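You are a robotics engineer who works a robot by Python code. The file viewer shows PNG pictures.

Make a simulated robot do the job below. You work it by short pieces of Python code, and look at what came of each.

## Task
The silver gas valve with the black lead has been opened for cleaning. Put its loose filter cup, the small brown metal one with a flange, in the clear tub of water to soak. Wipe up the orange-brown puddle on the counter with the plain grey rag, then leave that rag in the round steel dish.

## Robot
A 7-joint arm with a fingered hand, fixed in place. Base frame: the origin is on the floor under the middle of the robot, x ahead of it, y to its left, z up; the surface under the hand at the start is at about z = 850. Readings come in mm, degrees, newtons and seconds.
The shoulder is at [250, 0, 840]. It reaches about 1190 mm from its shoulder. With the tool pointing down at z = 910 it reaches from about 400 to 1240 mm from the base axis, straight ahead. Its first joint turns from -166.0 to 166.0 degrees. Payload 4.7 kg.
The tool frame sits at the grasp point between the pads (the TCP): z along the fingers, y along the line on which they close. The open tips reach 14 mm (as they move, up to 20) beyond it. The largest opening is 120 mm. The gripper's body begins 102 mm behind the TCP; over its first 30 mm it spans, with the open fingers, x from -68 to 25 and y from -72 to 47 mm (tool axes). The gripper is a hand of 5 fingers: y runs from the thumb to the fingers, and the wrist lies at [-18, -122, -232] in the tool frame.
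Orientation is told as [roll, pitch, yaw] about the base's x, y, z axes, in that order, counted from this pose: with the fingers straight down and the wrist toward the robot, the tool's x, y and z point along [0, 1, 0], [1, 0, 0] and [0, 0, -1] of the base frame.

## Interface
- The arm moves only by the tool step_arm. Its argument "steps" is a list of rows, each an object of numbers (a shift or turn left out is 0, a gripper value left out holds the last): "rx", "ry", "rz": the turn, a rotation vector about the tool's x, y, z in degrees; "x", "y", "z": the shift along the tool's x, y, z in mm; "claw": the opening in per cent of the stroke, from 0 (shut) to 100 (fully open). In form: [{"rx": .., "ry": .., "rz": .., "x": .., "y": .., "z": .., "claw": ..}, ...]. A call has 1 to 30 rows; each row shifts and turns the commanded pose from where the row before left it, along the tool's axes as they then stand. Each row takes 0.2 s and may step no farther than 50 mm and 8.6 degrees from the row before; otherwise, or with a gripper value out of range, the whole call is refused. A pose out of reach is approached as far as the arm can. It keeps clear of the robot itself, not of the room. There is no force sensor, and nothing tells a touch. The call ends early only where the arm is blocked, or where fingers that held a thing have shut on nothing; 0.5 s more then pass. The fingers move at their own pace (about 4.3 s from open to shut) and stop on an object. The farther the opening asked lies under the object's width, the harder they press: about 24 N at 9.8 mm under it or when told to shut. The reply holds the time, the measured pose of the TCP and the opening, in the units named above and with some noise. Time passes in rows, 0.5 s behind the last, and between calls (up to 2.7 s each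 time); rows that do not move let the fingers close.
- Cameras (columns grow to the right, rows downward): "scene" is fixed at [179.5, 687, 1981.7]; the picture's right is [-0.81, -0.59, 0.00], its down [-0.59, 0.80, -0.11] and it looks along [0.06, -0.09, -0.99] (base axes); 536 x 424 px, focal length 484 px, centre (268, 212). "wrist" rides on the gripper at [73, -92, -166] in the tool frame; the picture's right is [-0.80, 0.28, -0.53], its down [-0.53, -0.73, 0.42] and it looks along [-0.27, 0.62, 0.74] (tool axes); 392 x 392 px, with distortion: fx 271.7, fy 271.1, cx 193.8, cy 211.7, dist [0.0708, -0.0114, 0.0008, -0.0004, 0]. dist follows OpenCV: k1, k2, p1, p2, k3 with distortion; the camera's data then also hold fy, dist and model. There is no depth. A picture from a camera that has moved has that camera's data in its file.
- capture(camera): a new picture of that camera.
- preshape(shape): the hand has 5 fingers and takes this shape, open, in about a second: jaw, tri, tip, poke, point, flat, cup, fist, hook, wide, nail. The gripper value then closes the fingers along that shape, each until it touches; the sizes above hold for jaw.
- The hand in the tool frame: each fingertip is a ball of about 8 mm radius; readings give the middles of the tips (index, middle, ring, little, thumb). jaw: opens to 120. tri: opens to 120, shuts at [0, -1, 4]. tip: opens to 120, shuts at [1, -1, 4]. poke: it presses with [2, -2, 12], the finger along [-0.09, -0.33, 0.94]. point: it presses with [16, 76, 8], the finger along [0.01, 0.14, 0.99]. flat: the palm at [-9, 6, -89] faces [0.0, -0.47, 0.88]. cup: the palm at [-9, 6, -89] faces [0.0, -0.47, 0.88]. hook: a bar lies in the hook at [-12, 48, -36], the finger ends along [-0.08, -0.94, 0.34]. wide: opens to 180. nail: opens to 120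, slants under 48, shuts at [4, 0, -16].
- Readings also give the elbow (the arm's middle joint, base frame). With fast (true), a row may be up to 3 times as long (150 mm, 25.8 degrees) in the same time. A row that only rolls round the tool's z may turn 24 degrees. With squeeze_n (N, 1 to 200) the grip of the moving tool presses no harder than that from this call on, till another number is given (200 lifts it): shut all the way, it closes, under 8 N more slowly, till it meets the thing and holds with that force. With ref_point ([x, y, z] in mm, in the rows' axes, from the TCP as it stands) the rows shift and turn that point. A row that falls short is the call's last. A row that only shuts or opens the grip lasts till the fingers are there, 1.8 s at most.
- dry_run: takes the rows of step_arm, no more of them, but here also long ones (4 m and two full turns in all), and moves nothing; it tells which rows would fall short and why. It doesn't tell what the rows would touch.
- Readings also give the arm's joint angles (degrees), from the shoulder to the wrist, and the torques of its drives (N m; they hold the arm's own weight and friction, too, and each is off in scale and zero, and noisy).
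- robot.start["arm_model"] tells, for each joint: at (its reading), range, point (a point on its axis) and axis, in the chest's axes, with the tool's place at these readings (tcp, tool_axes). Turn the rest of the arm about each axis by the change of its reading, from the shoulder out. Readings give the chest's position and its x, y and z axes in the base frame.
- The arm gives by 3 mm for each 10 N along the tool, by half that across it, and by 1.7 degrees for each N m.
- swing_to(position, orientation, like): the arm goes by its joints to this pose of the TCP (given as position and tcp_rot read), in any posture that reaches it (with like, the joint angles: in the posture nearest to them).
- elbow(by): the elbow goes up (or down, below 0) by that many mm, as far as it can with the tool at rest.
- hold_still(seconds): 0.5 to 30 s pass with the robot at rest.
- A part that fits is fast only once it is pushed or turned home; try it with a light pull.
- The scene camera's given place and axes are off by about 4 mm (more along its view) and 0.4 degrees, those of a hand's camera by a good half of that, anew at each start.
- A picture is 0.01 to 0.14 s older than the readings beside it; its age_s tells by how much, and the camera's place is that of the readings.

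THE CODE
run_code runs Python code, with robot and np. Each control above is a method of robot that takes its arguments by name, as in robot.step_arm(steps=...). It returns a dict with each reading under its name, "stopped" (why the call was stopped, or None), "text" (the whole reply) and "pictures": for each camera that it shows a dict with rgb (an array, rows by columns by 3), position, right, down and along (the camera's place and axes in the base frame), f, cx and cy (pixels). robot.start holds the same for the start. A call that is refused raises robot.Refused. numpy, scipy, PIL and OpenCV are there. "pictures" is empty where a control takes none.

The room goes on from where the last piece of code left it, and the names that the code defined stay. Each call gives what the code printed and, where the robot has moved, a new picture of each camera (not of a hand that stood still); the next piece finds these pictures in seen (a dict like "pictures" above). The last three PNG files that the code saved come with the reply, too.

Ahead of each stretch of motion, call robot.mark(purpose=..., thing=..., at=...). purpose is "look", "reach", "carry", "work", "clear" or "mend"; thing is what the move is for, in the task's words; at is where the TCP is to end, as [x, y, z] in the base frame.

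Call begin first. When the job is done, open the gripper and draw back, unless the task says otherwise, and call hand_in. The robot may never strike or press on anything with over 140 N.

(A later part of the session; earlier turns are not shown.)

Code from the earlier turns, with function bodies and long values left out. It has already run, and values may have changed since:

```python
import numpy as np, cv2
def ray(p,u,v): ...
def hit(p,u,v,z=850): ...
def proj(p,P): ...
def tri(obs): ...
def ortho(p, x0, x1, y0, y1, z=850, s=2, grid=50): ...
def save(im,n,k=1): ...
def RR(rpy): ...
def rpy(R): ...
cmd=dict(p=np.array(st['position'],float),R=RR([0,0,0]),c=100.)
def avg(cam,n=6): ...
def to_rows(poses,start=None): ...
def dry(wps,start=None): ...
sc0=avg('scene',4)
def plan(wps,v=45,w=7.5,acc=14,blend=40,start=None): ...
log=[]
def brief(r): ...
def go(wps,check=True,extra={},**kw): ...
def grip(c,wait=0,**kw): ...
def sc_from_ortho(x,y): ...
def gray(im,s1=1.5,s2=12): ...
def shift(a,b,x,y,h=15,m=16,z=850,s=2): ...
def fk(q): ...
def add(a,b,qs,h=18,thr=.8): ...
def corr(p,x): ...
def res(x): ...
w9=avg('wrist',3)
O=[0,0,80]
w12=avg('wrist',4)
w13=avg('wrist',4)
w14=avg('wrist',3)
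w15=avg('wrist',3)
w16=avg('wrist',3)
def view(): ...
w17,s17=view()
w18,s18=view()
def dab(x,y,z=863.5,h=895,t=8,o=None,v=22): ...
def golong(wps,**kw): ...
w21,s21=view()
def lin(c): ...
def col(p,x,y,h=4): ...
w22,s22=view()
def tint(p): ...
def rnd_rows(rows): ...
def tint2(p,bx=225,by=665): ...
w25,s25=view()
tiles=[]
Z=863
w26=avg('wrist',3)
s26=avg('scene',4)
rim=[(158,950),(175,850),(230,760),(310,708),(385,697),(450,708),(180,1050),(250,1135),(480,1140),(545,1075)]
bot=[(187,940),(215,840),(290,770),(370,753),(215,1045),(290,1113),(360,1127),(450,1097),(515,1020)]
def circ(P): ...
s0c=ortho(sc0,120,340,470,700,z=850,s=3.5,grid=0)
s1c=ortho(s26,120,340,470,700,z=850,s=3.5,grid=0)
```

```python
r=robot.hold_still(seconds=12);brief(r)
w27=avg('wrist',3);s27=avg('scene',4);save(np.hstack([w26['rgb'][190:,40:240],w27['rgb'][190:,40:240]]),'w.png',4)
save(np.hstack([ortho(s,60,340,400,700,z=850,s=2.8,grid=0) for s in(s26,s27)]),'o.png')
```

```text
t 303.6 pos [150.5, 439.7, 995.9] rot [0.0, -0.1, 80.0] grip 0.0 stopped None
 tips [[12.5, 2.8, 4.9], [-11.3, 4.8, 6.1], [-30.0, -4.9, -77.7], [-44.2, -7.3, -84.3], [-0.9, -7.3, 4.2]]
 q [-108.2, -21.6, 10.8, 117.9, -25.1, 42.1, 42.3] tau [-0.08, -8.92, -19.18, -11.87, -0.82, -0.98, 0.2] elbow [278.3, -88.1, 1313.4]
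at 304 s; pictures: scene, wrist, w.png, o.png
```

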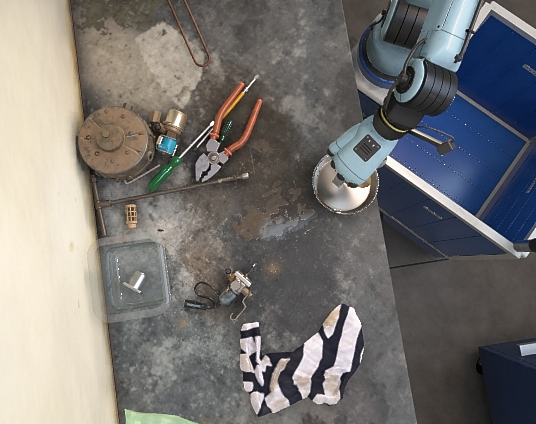

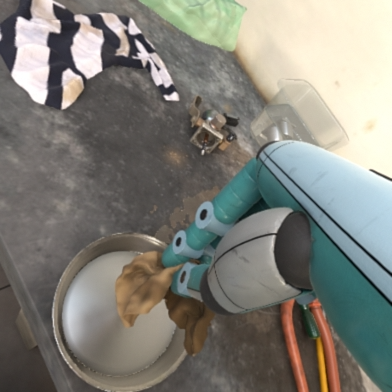

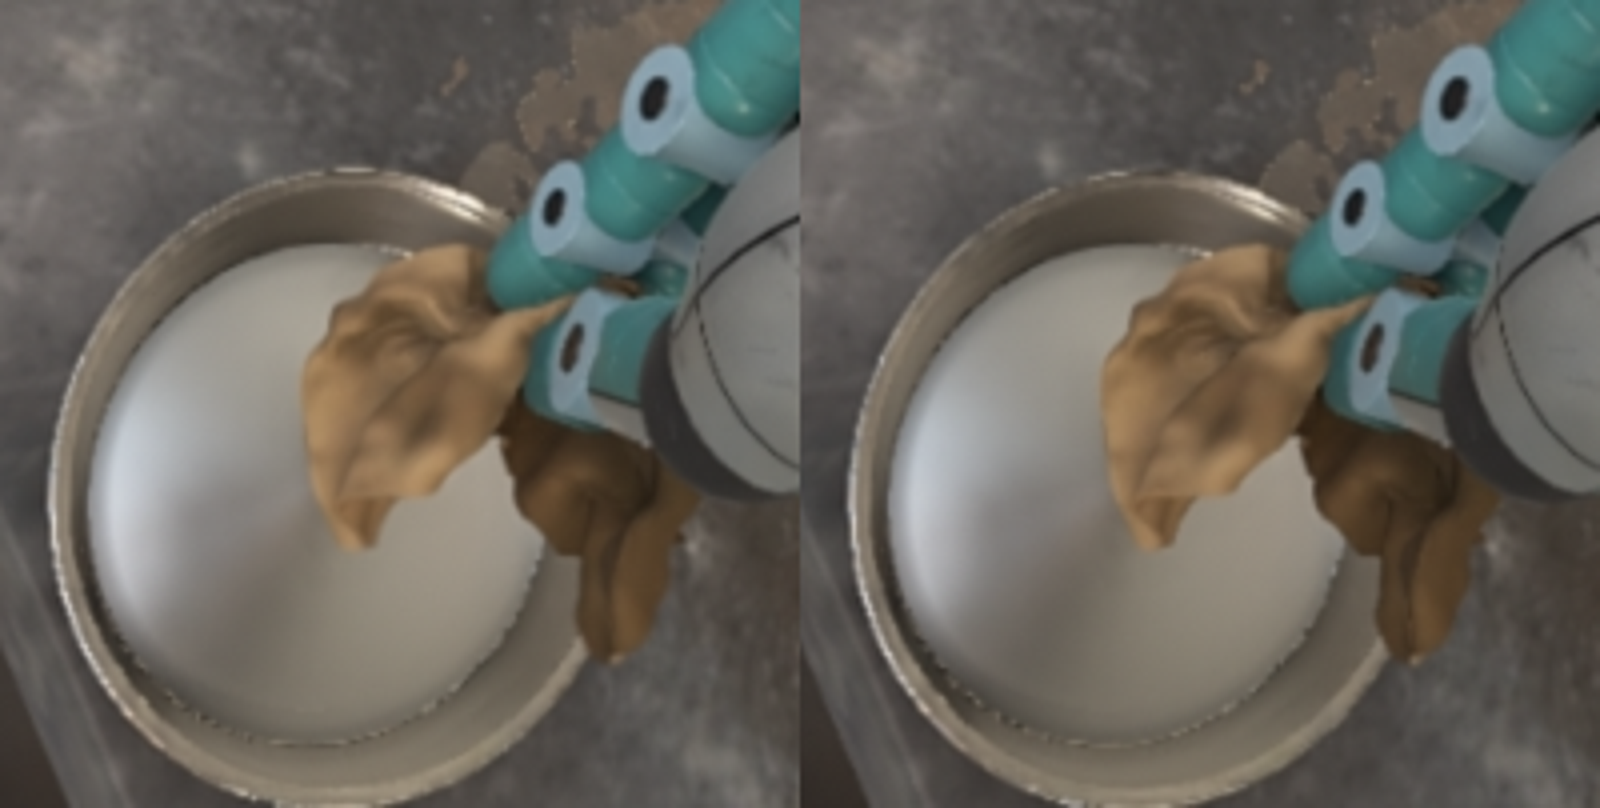

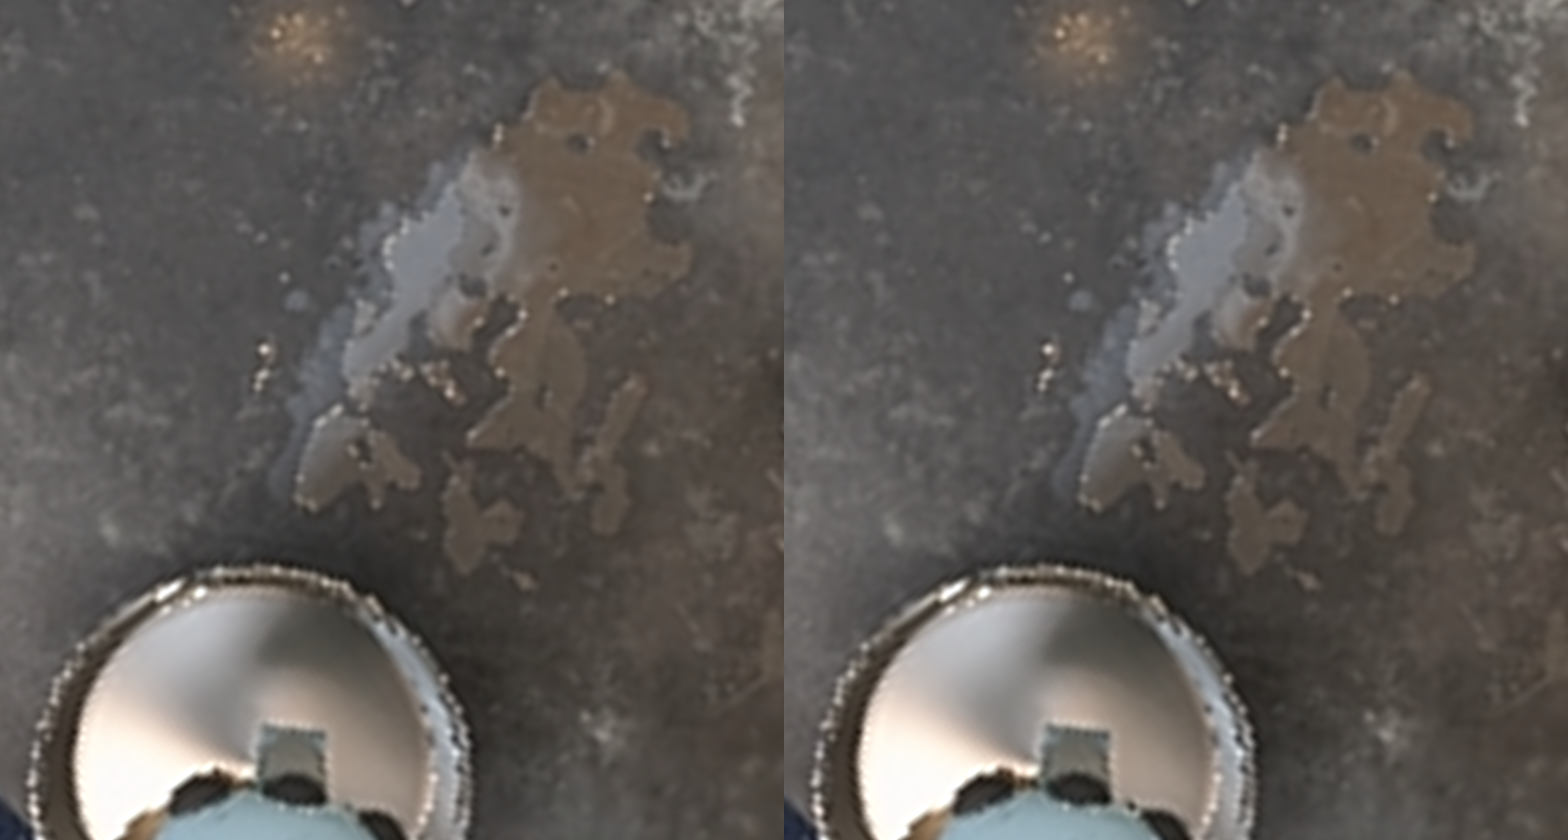

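```python
cmd['p']=np.array(r['position'],float)
robot.mark(purpose='work',thing='orange-brown puddle',at=[282,660,872])
O2=[0,-8,80]
r=go([([240,590,975],O2),([282,656,920],O2,None,30),([282,660,872],O2,None,14)],v=40,w=6,blend=40,acc=10,extra=dict(squeeze_n=5))
wa=avg('wrist',2)
robot.hold_still(seconds=15)
wb=avg('wrist',2)
cmd['p']=np.array(r['position'],float)
robot.mark(purpose='work',thing='orange-brown puddle',at=[270,570,872])
r=go([([281,654,925],O2),([270,566,925],O2),([270,570,872],O2,None,14)],v=25,w=5,blend=20,acc=8)
w28,s28=view()
save(np.hstack([ortho(w,180,360,580,720,z=850,s=4.4,grid=20) for w in(wa,wb)]),'w.png')
save(np.hstack([ortho(s,120,340,470,700,z=850,s=3.5,grid=0) for s in(s27,s28)]),'o.png')
```

```text
14 rows
t 306.8 pos [282.2, 659.1, 874.6] rot [0.1, -7.7, 80.1] grip 0.0 stopped None
 tips [[12.6, 4.6, 5.3], [-9.7, 3.7, 6.5], [-30.2, -4.7, -77.1], [-43.3, -7.0, -82.9], [-0.3, -9.1, 4.7]]
 q [-87.4, 2.2, 16.4, 106.5, -26.6, 11.5, 31.5] tau [0.04, -23.97, -27.04, -10.95, -0.2, -1.36, 0.21] elbow [257.5, 128.4, 1303.2]
11 rows
t 324.6 pos [268.9, 569.6, 869.6] rot [0.1, -7.7, 80.1] grip 0.0 stopped None
 tips [[12.6, 4.6, 5.3], [-9.7, 3.7, 6.5], [-30.2, -4.7, -77.1], [-43.3, -7.0, -82.9], [-0.3, -9.1, 4.7]]
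 q [-88.5, -10.7, 22.3, 115.3, -34.7, 10.4, 40.4] tau [-0.2, -17.39, -24.52, -10.49, -0.2, -1.21, 0.23] elbow [250.7, 46.3, 1310.0]
at 325 s; pictures: scene, wrist, o2.png, w.png, o.png
```

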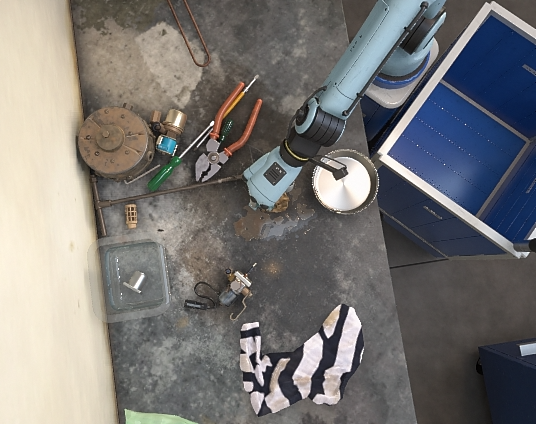

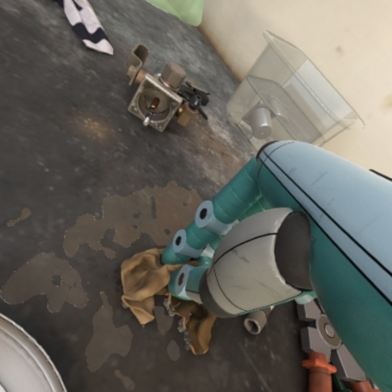

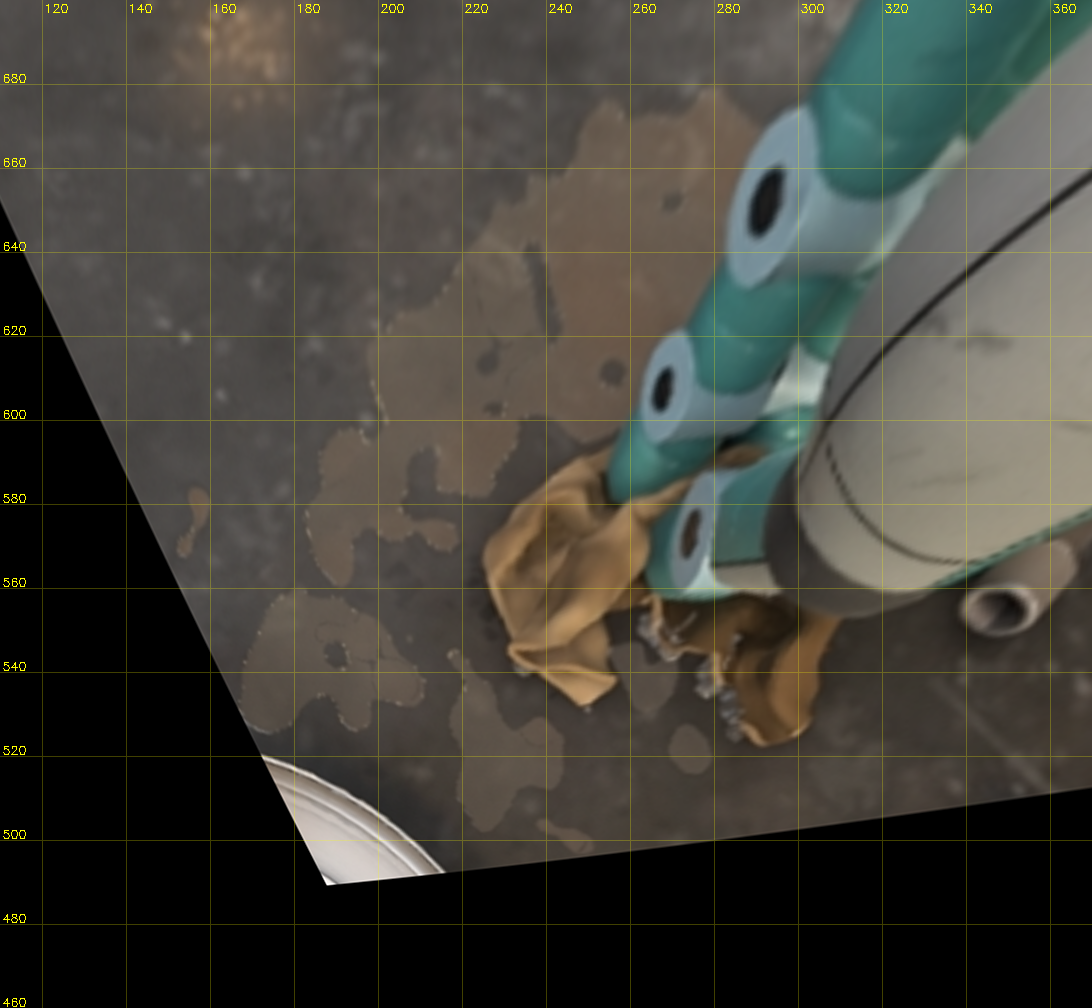

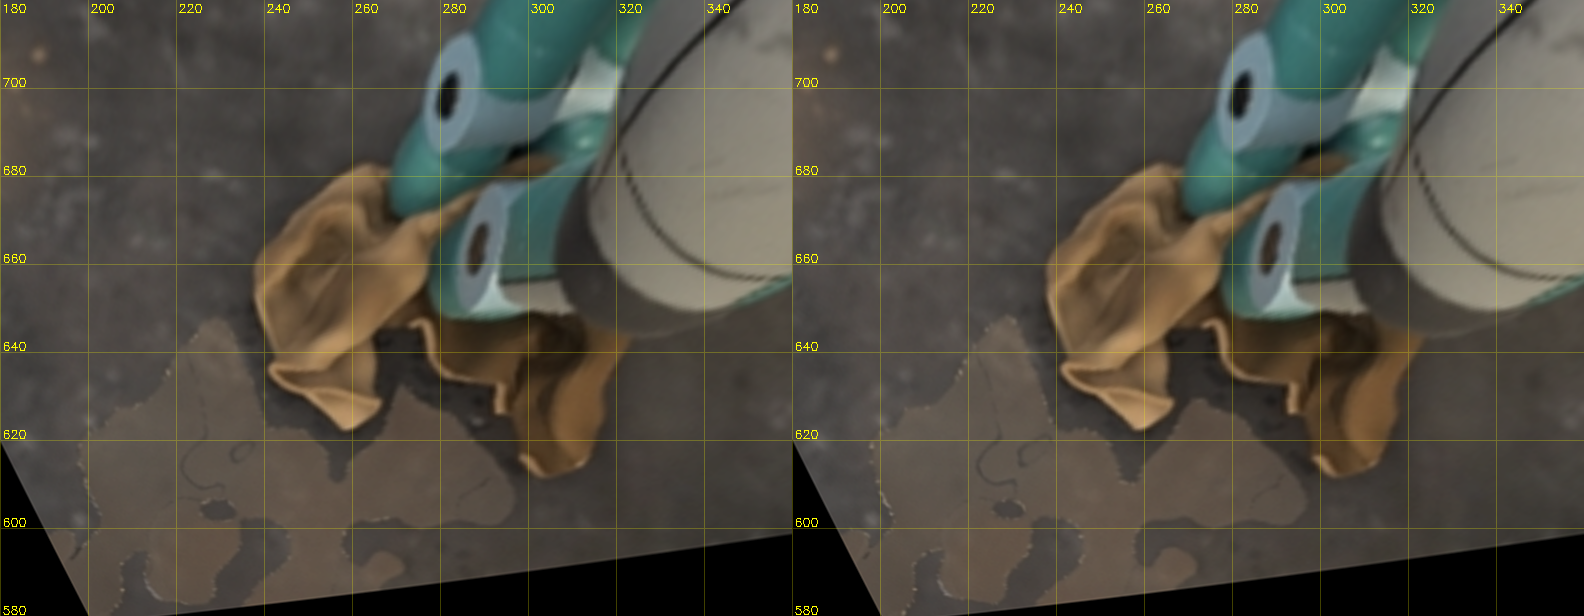

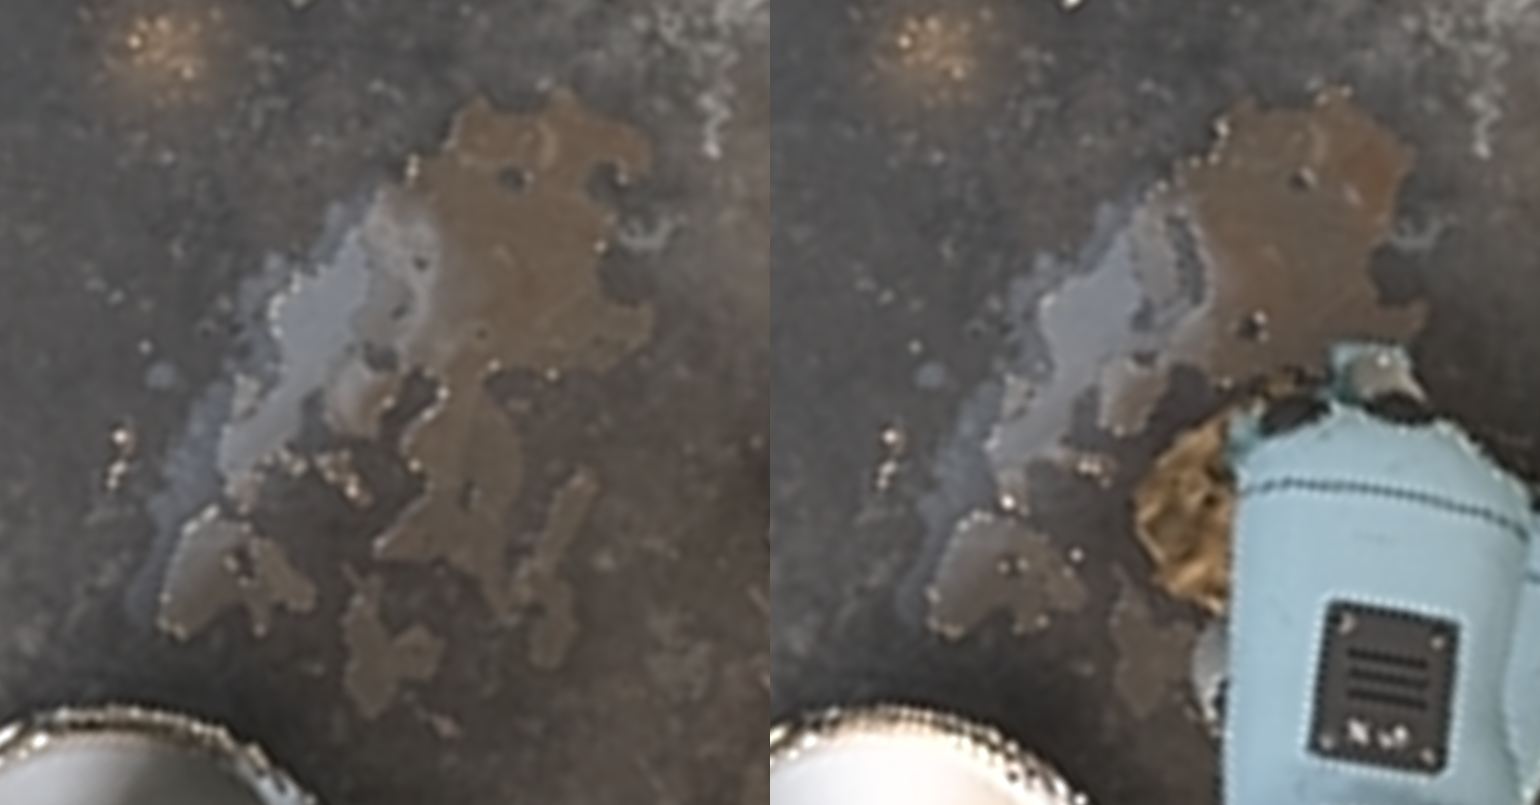

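```python
cmd['p']=np.array(r['position'],float)
robot.mark(purpose='carry',thing='plain grey rag',at=[155,452,879])
r=go([([262,562,945],[0,-6,80],None,25),([156,454,945],O,None,32),([155,452,879],O,None,16)],v=32,w=5,blend=28,acc=9)
w29=avg('wrist',2);s29=avg('scene',3);save(w29['rgb'],'w.png',3);save(ortho(s29,40,400,320,740,z=850,s=2.6,grid=20),'o.png')
```

```text
14 rows
t 327.7 pos [154.3, 453.7, 880.9] rot [0.0, 0.1, 80.0] grip 0.0 stopped None
 tips [[12.6, 4.6, 5.3], [-9.7, 3.7, 6.5], [-30.2, -4.7, -77.1], [-43.3, -7.0, -82.9], [-0.3, -9.1, 4.7]]
 q [-106.6, -18.9, 18.1, 123.9, -35.7, 27.6, 54.4] tau [-0.34, -11.34, -19.38, -9.1, -0.4, -0.46, 0.09] elbow [261.6, -37.7, 1315.2]
at 328 s; pictures: scene, wrist, w.png, o.png
```

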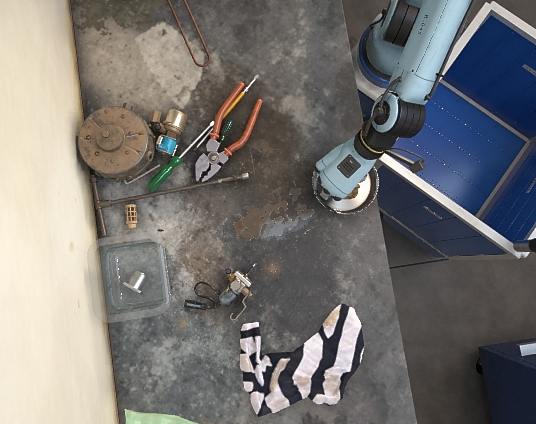

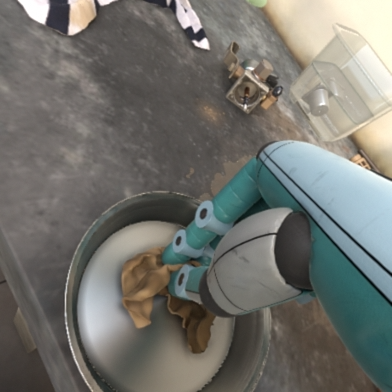

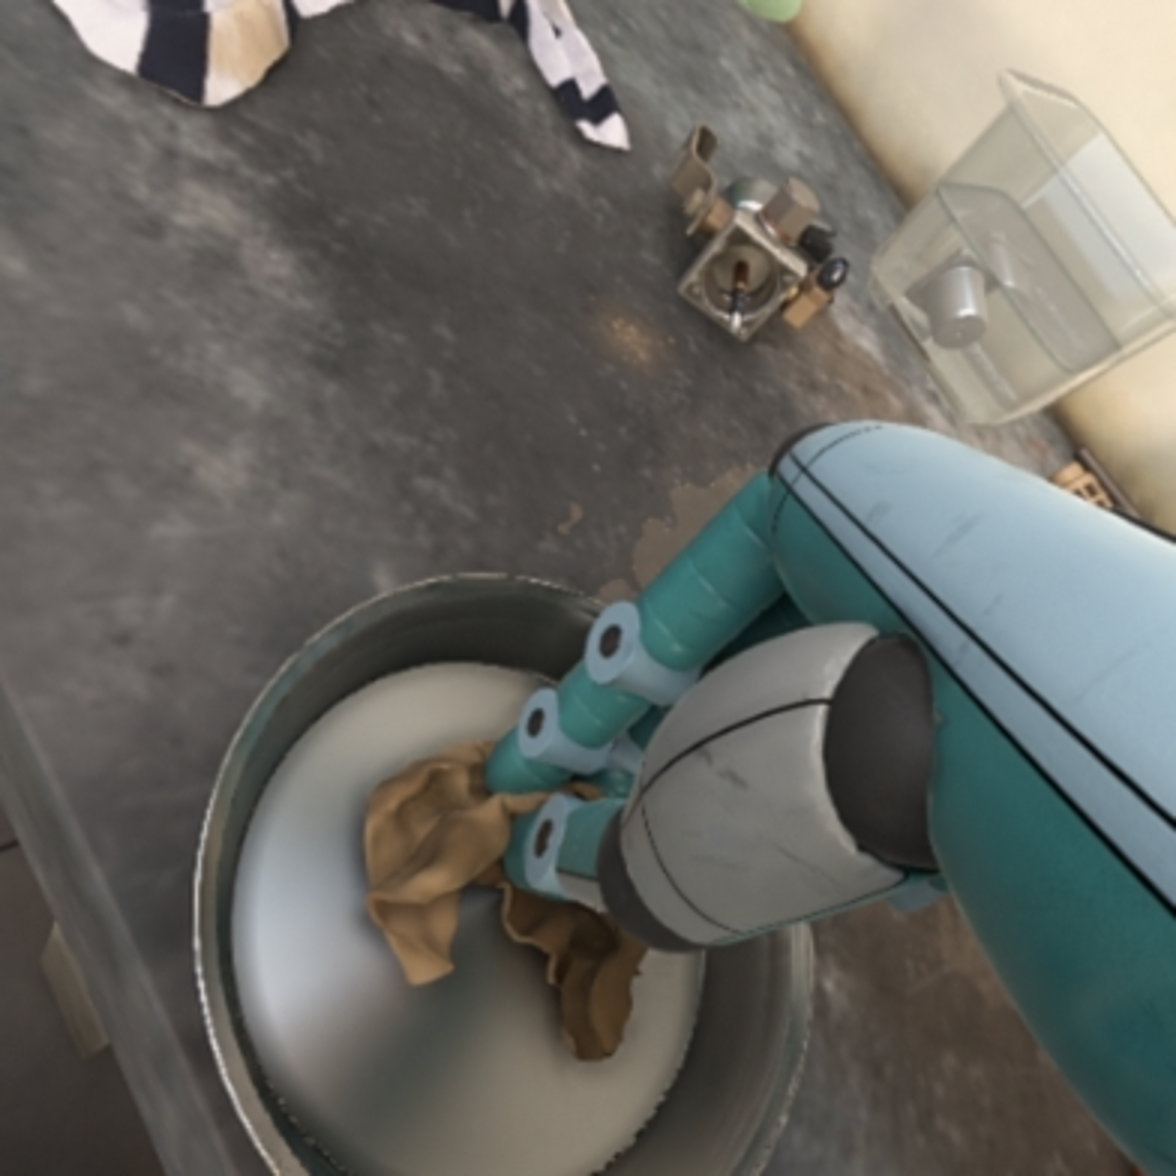

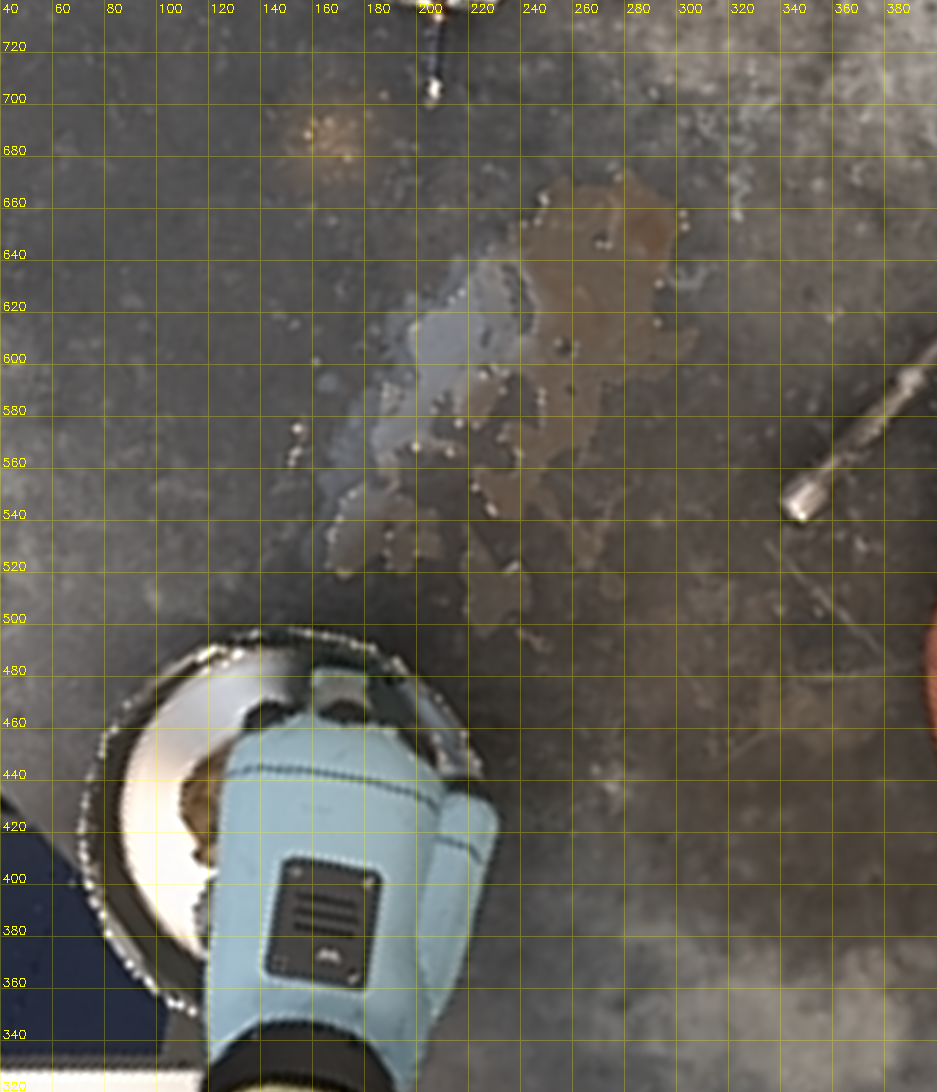

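```python
cmd['p']=np.array(r['position'],float)
robot.mark(purpose='clear',thing='plain grey rag',at=[270,420,1050])
r=grip(30,squeeze_n=200)
r=go([([154,452,925],O,None,20),([160,450,975],O,75,30),([270,420,1050],O,75,35)],v=35,w=5,blend=30,acc=9)
w30=avg('wrist',3);s30=avg('scene',4);save(w30['rgb'],'w.png',3)
save(np.hstack([sc0['rgb'][:,60:420],s30['rgb'][:,60:420]]),'o.png',2.4)
```

```text
t 330.0 pos [155.4, 454.4, 881.6] rot [0.0, 0.0, 80.0] grip 35.5 stopped None
 tips [[9.3, 26.1, 4.7], [-10.0, 27.0, 4.9], [-29.1, -7.4, -65.8], [-43.4, -9.1, -74.4], [0.1, -27.6, 3.8]]
 q [-106.6, -19.0, 18.3, 124.0, -36.1, 27.4, 54.7] tau [-0.8, -10.35, -19.99, -9.68, -0.47, -0.67, 0.19] elbow [261.6, -37.7, 1315.2]
11 rows
t 332.6 pos [271.7, 420.1, 1049.7] rot [0.1, 0.0, 80.0] grip 92.6 stopped None
 tips [[10.6, 53.1, 5.1], [-9.6, 53.0, 5.1], [-29.1, -7.4, -65.8], [-43.4, -9.1, -74.4], [0.3, -55.9, 4.2]]
 q [-86.6, -24.3, 5.9, 117.4, -5.6, 44.3, 9.4] tau [-0.19, -5.98, -17.74, -11.79, -0.22, -1.25, 0.21] elbow [243.3, -135.5, 1307.9]
at 333 s; pictures: scene, wrist, w.png, o.png
```

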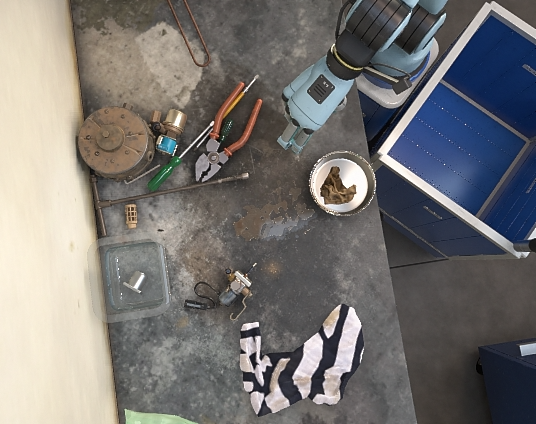

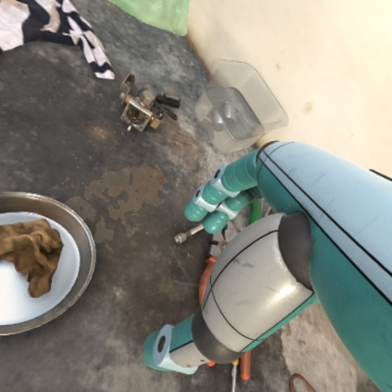

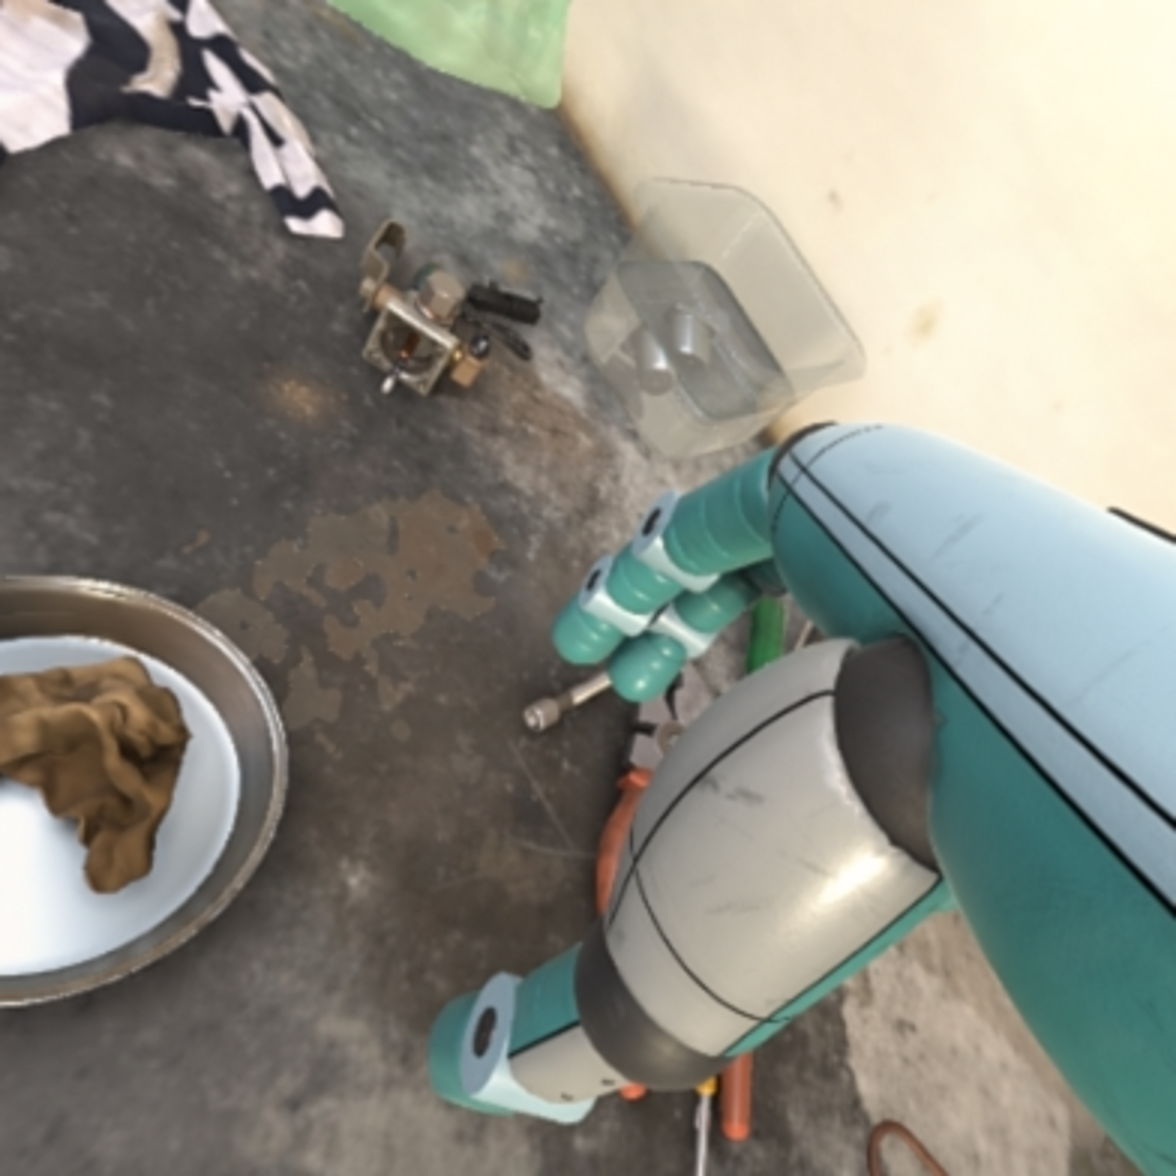

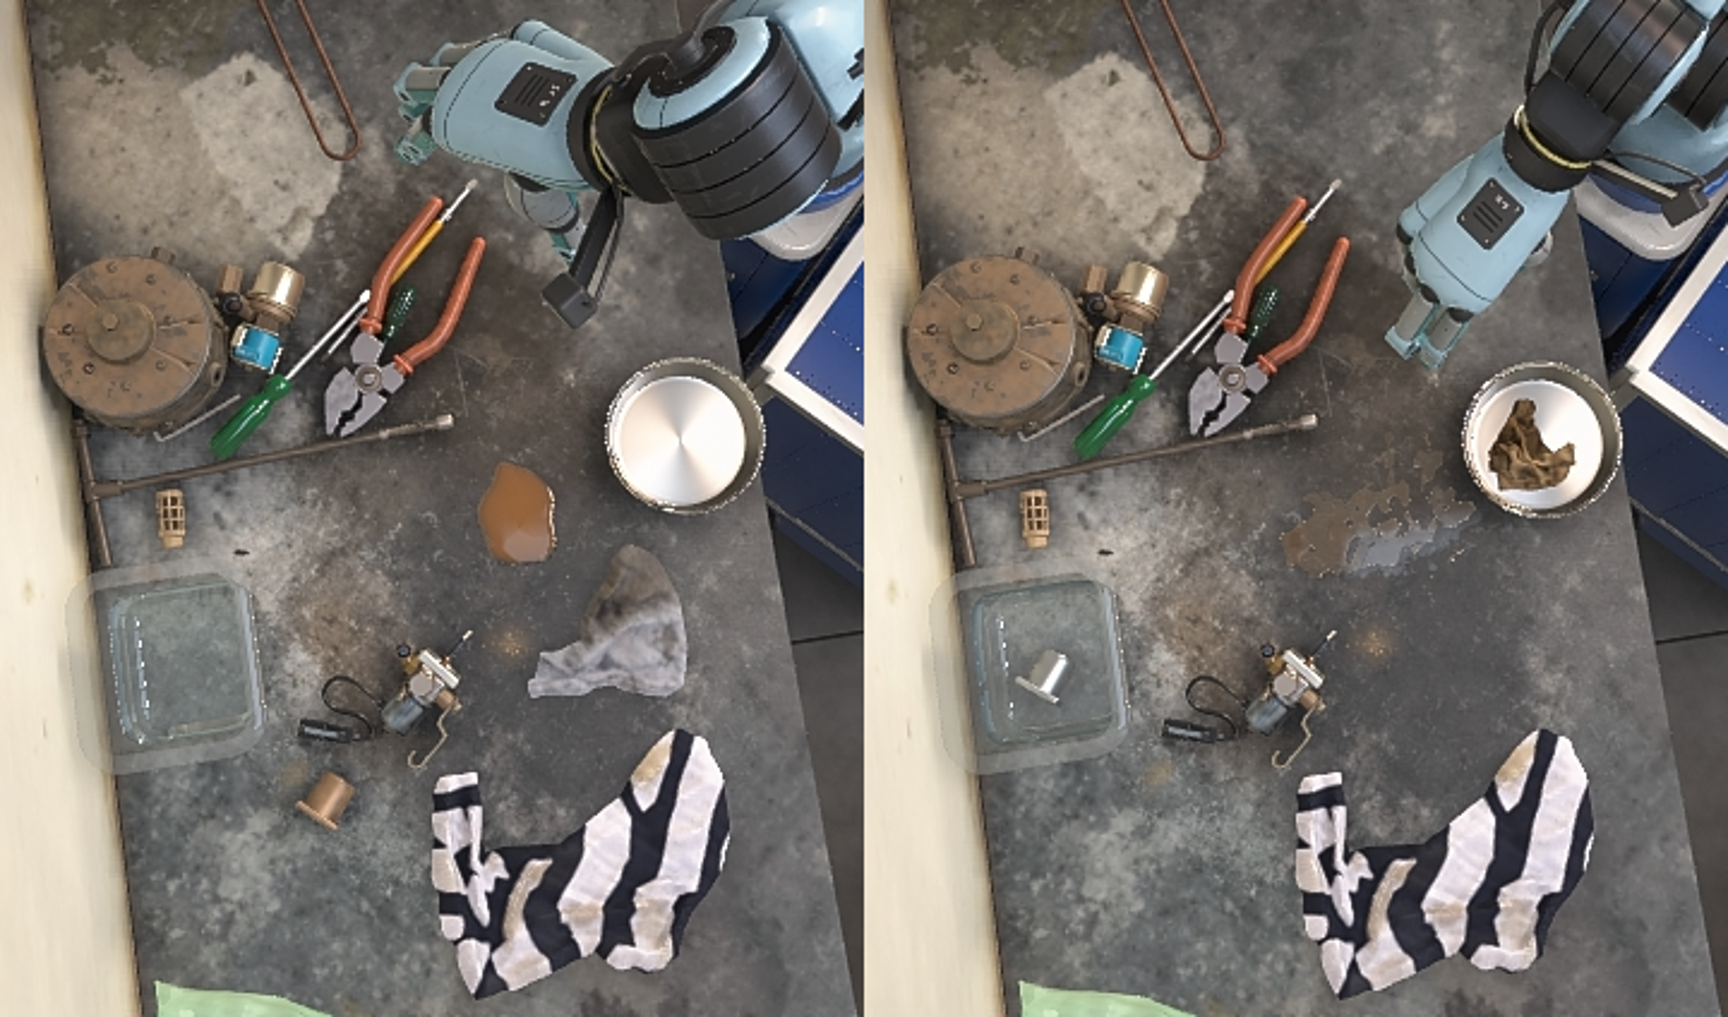

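Request:
hand_in()

```text
Handed in.
```

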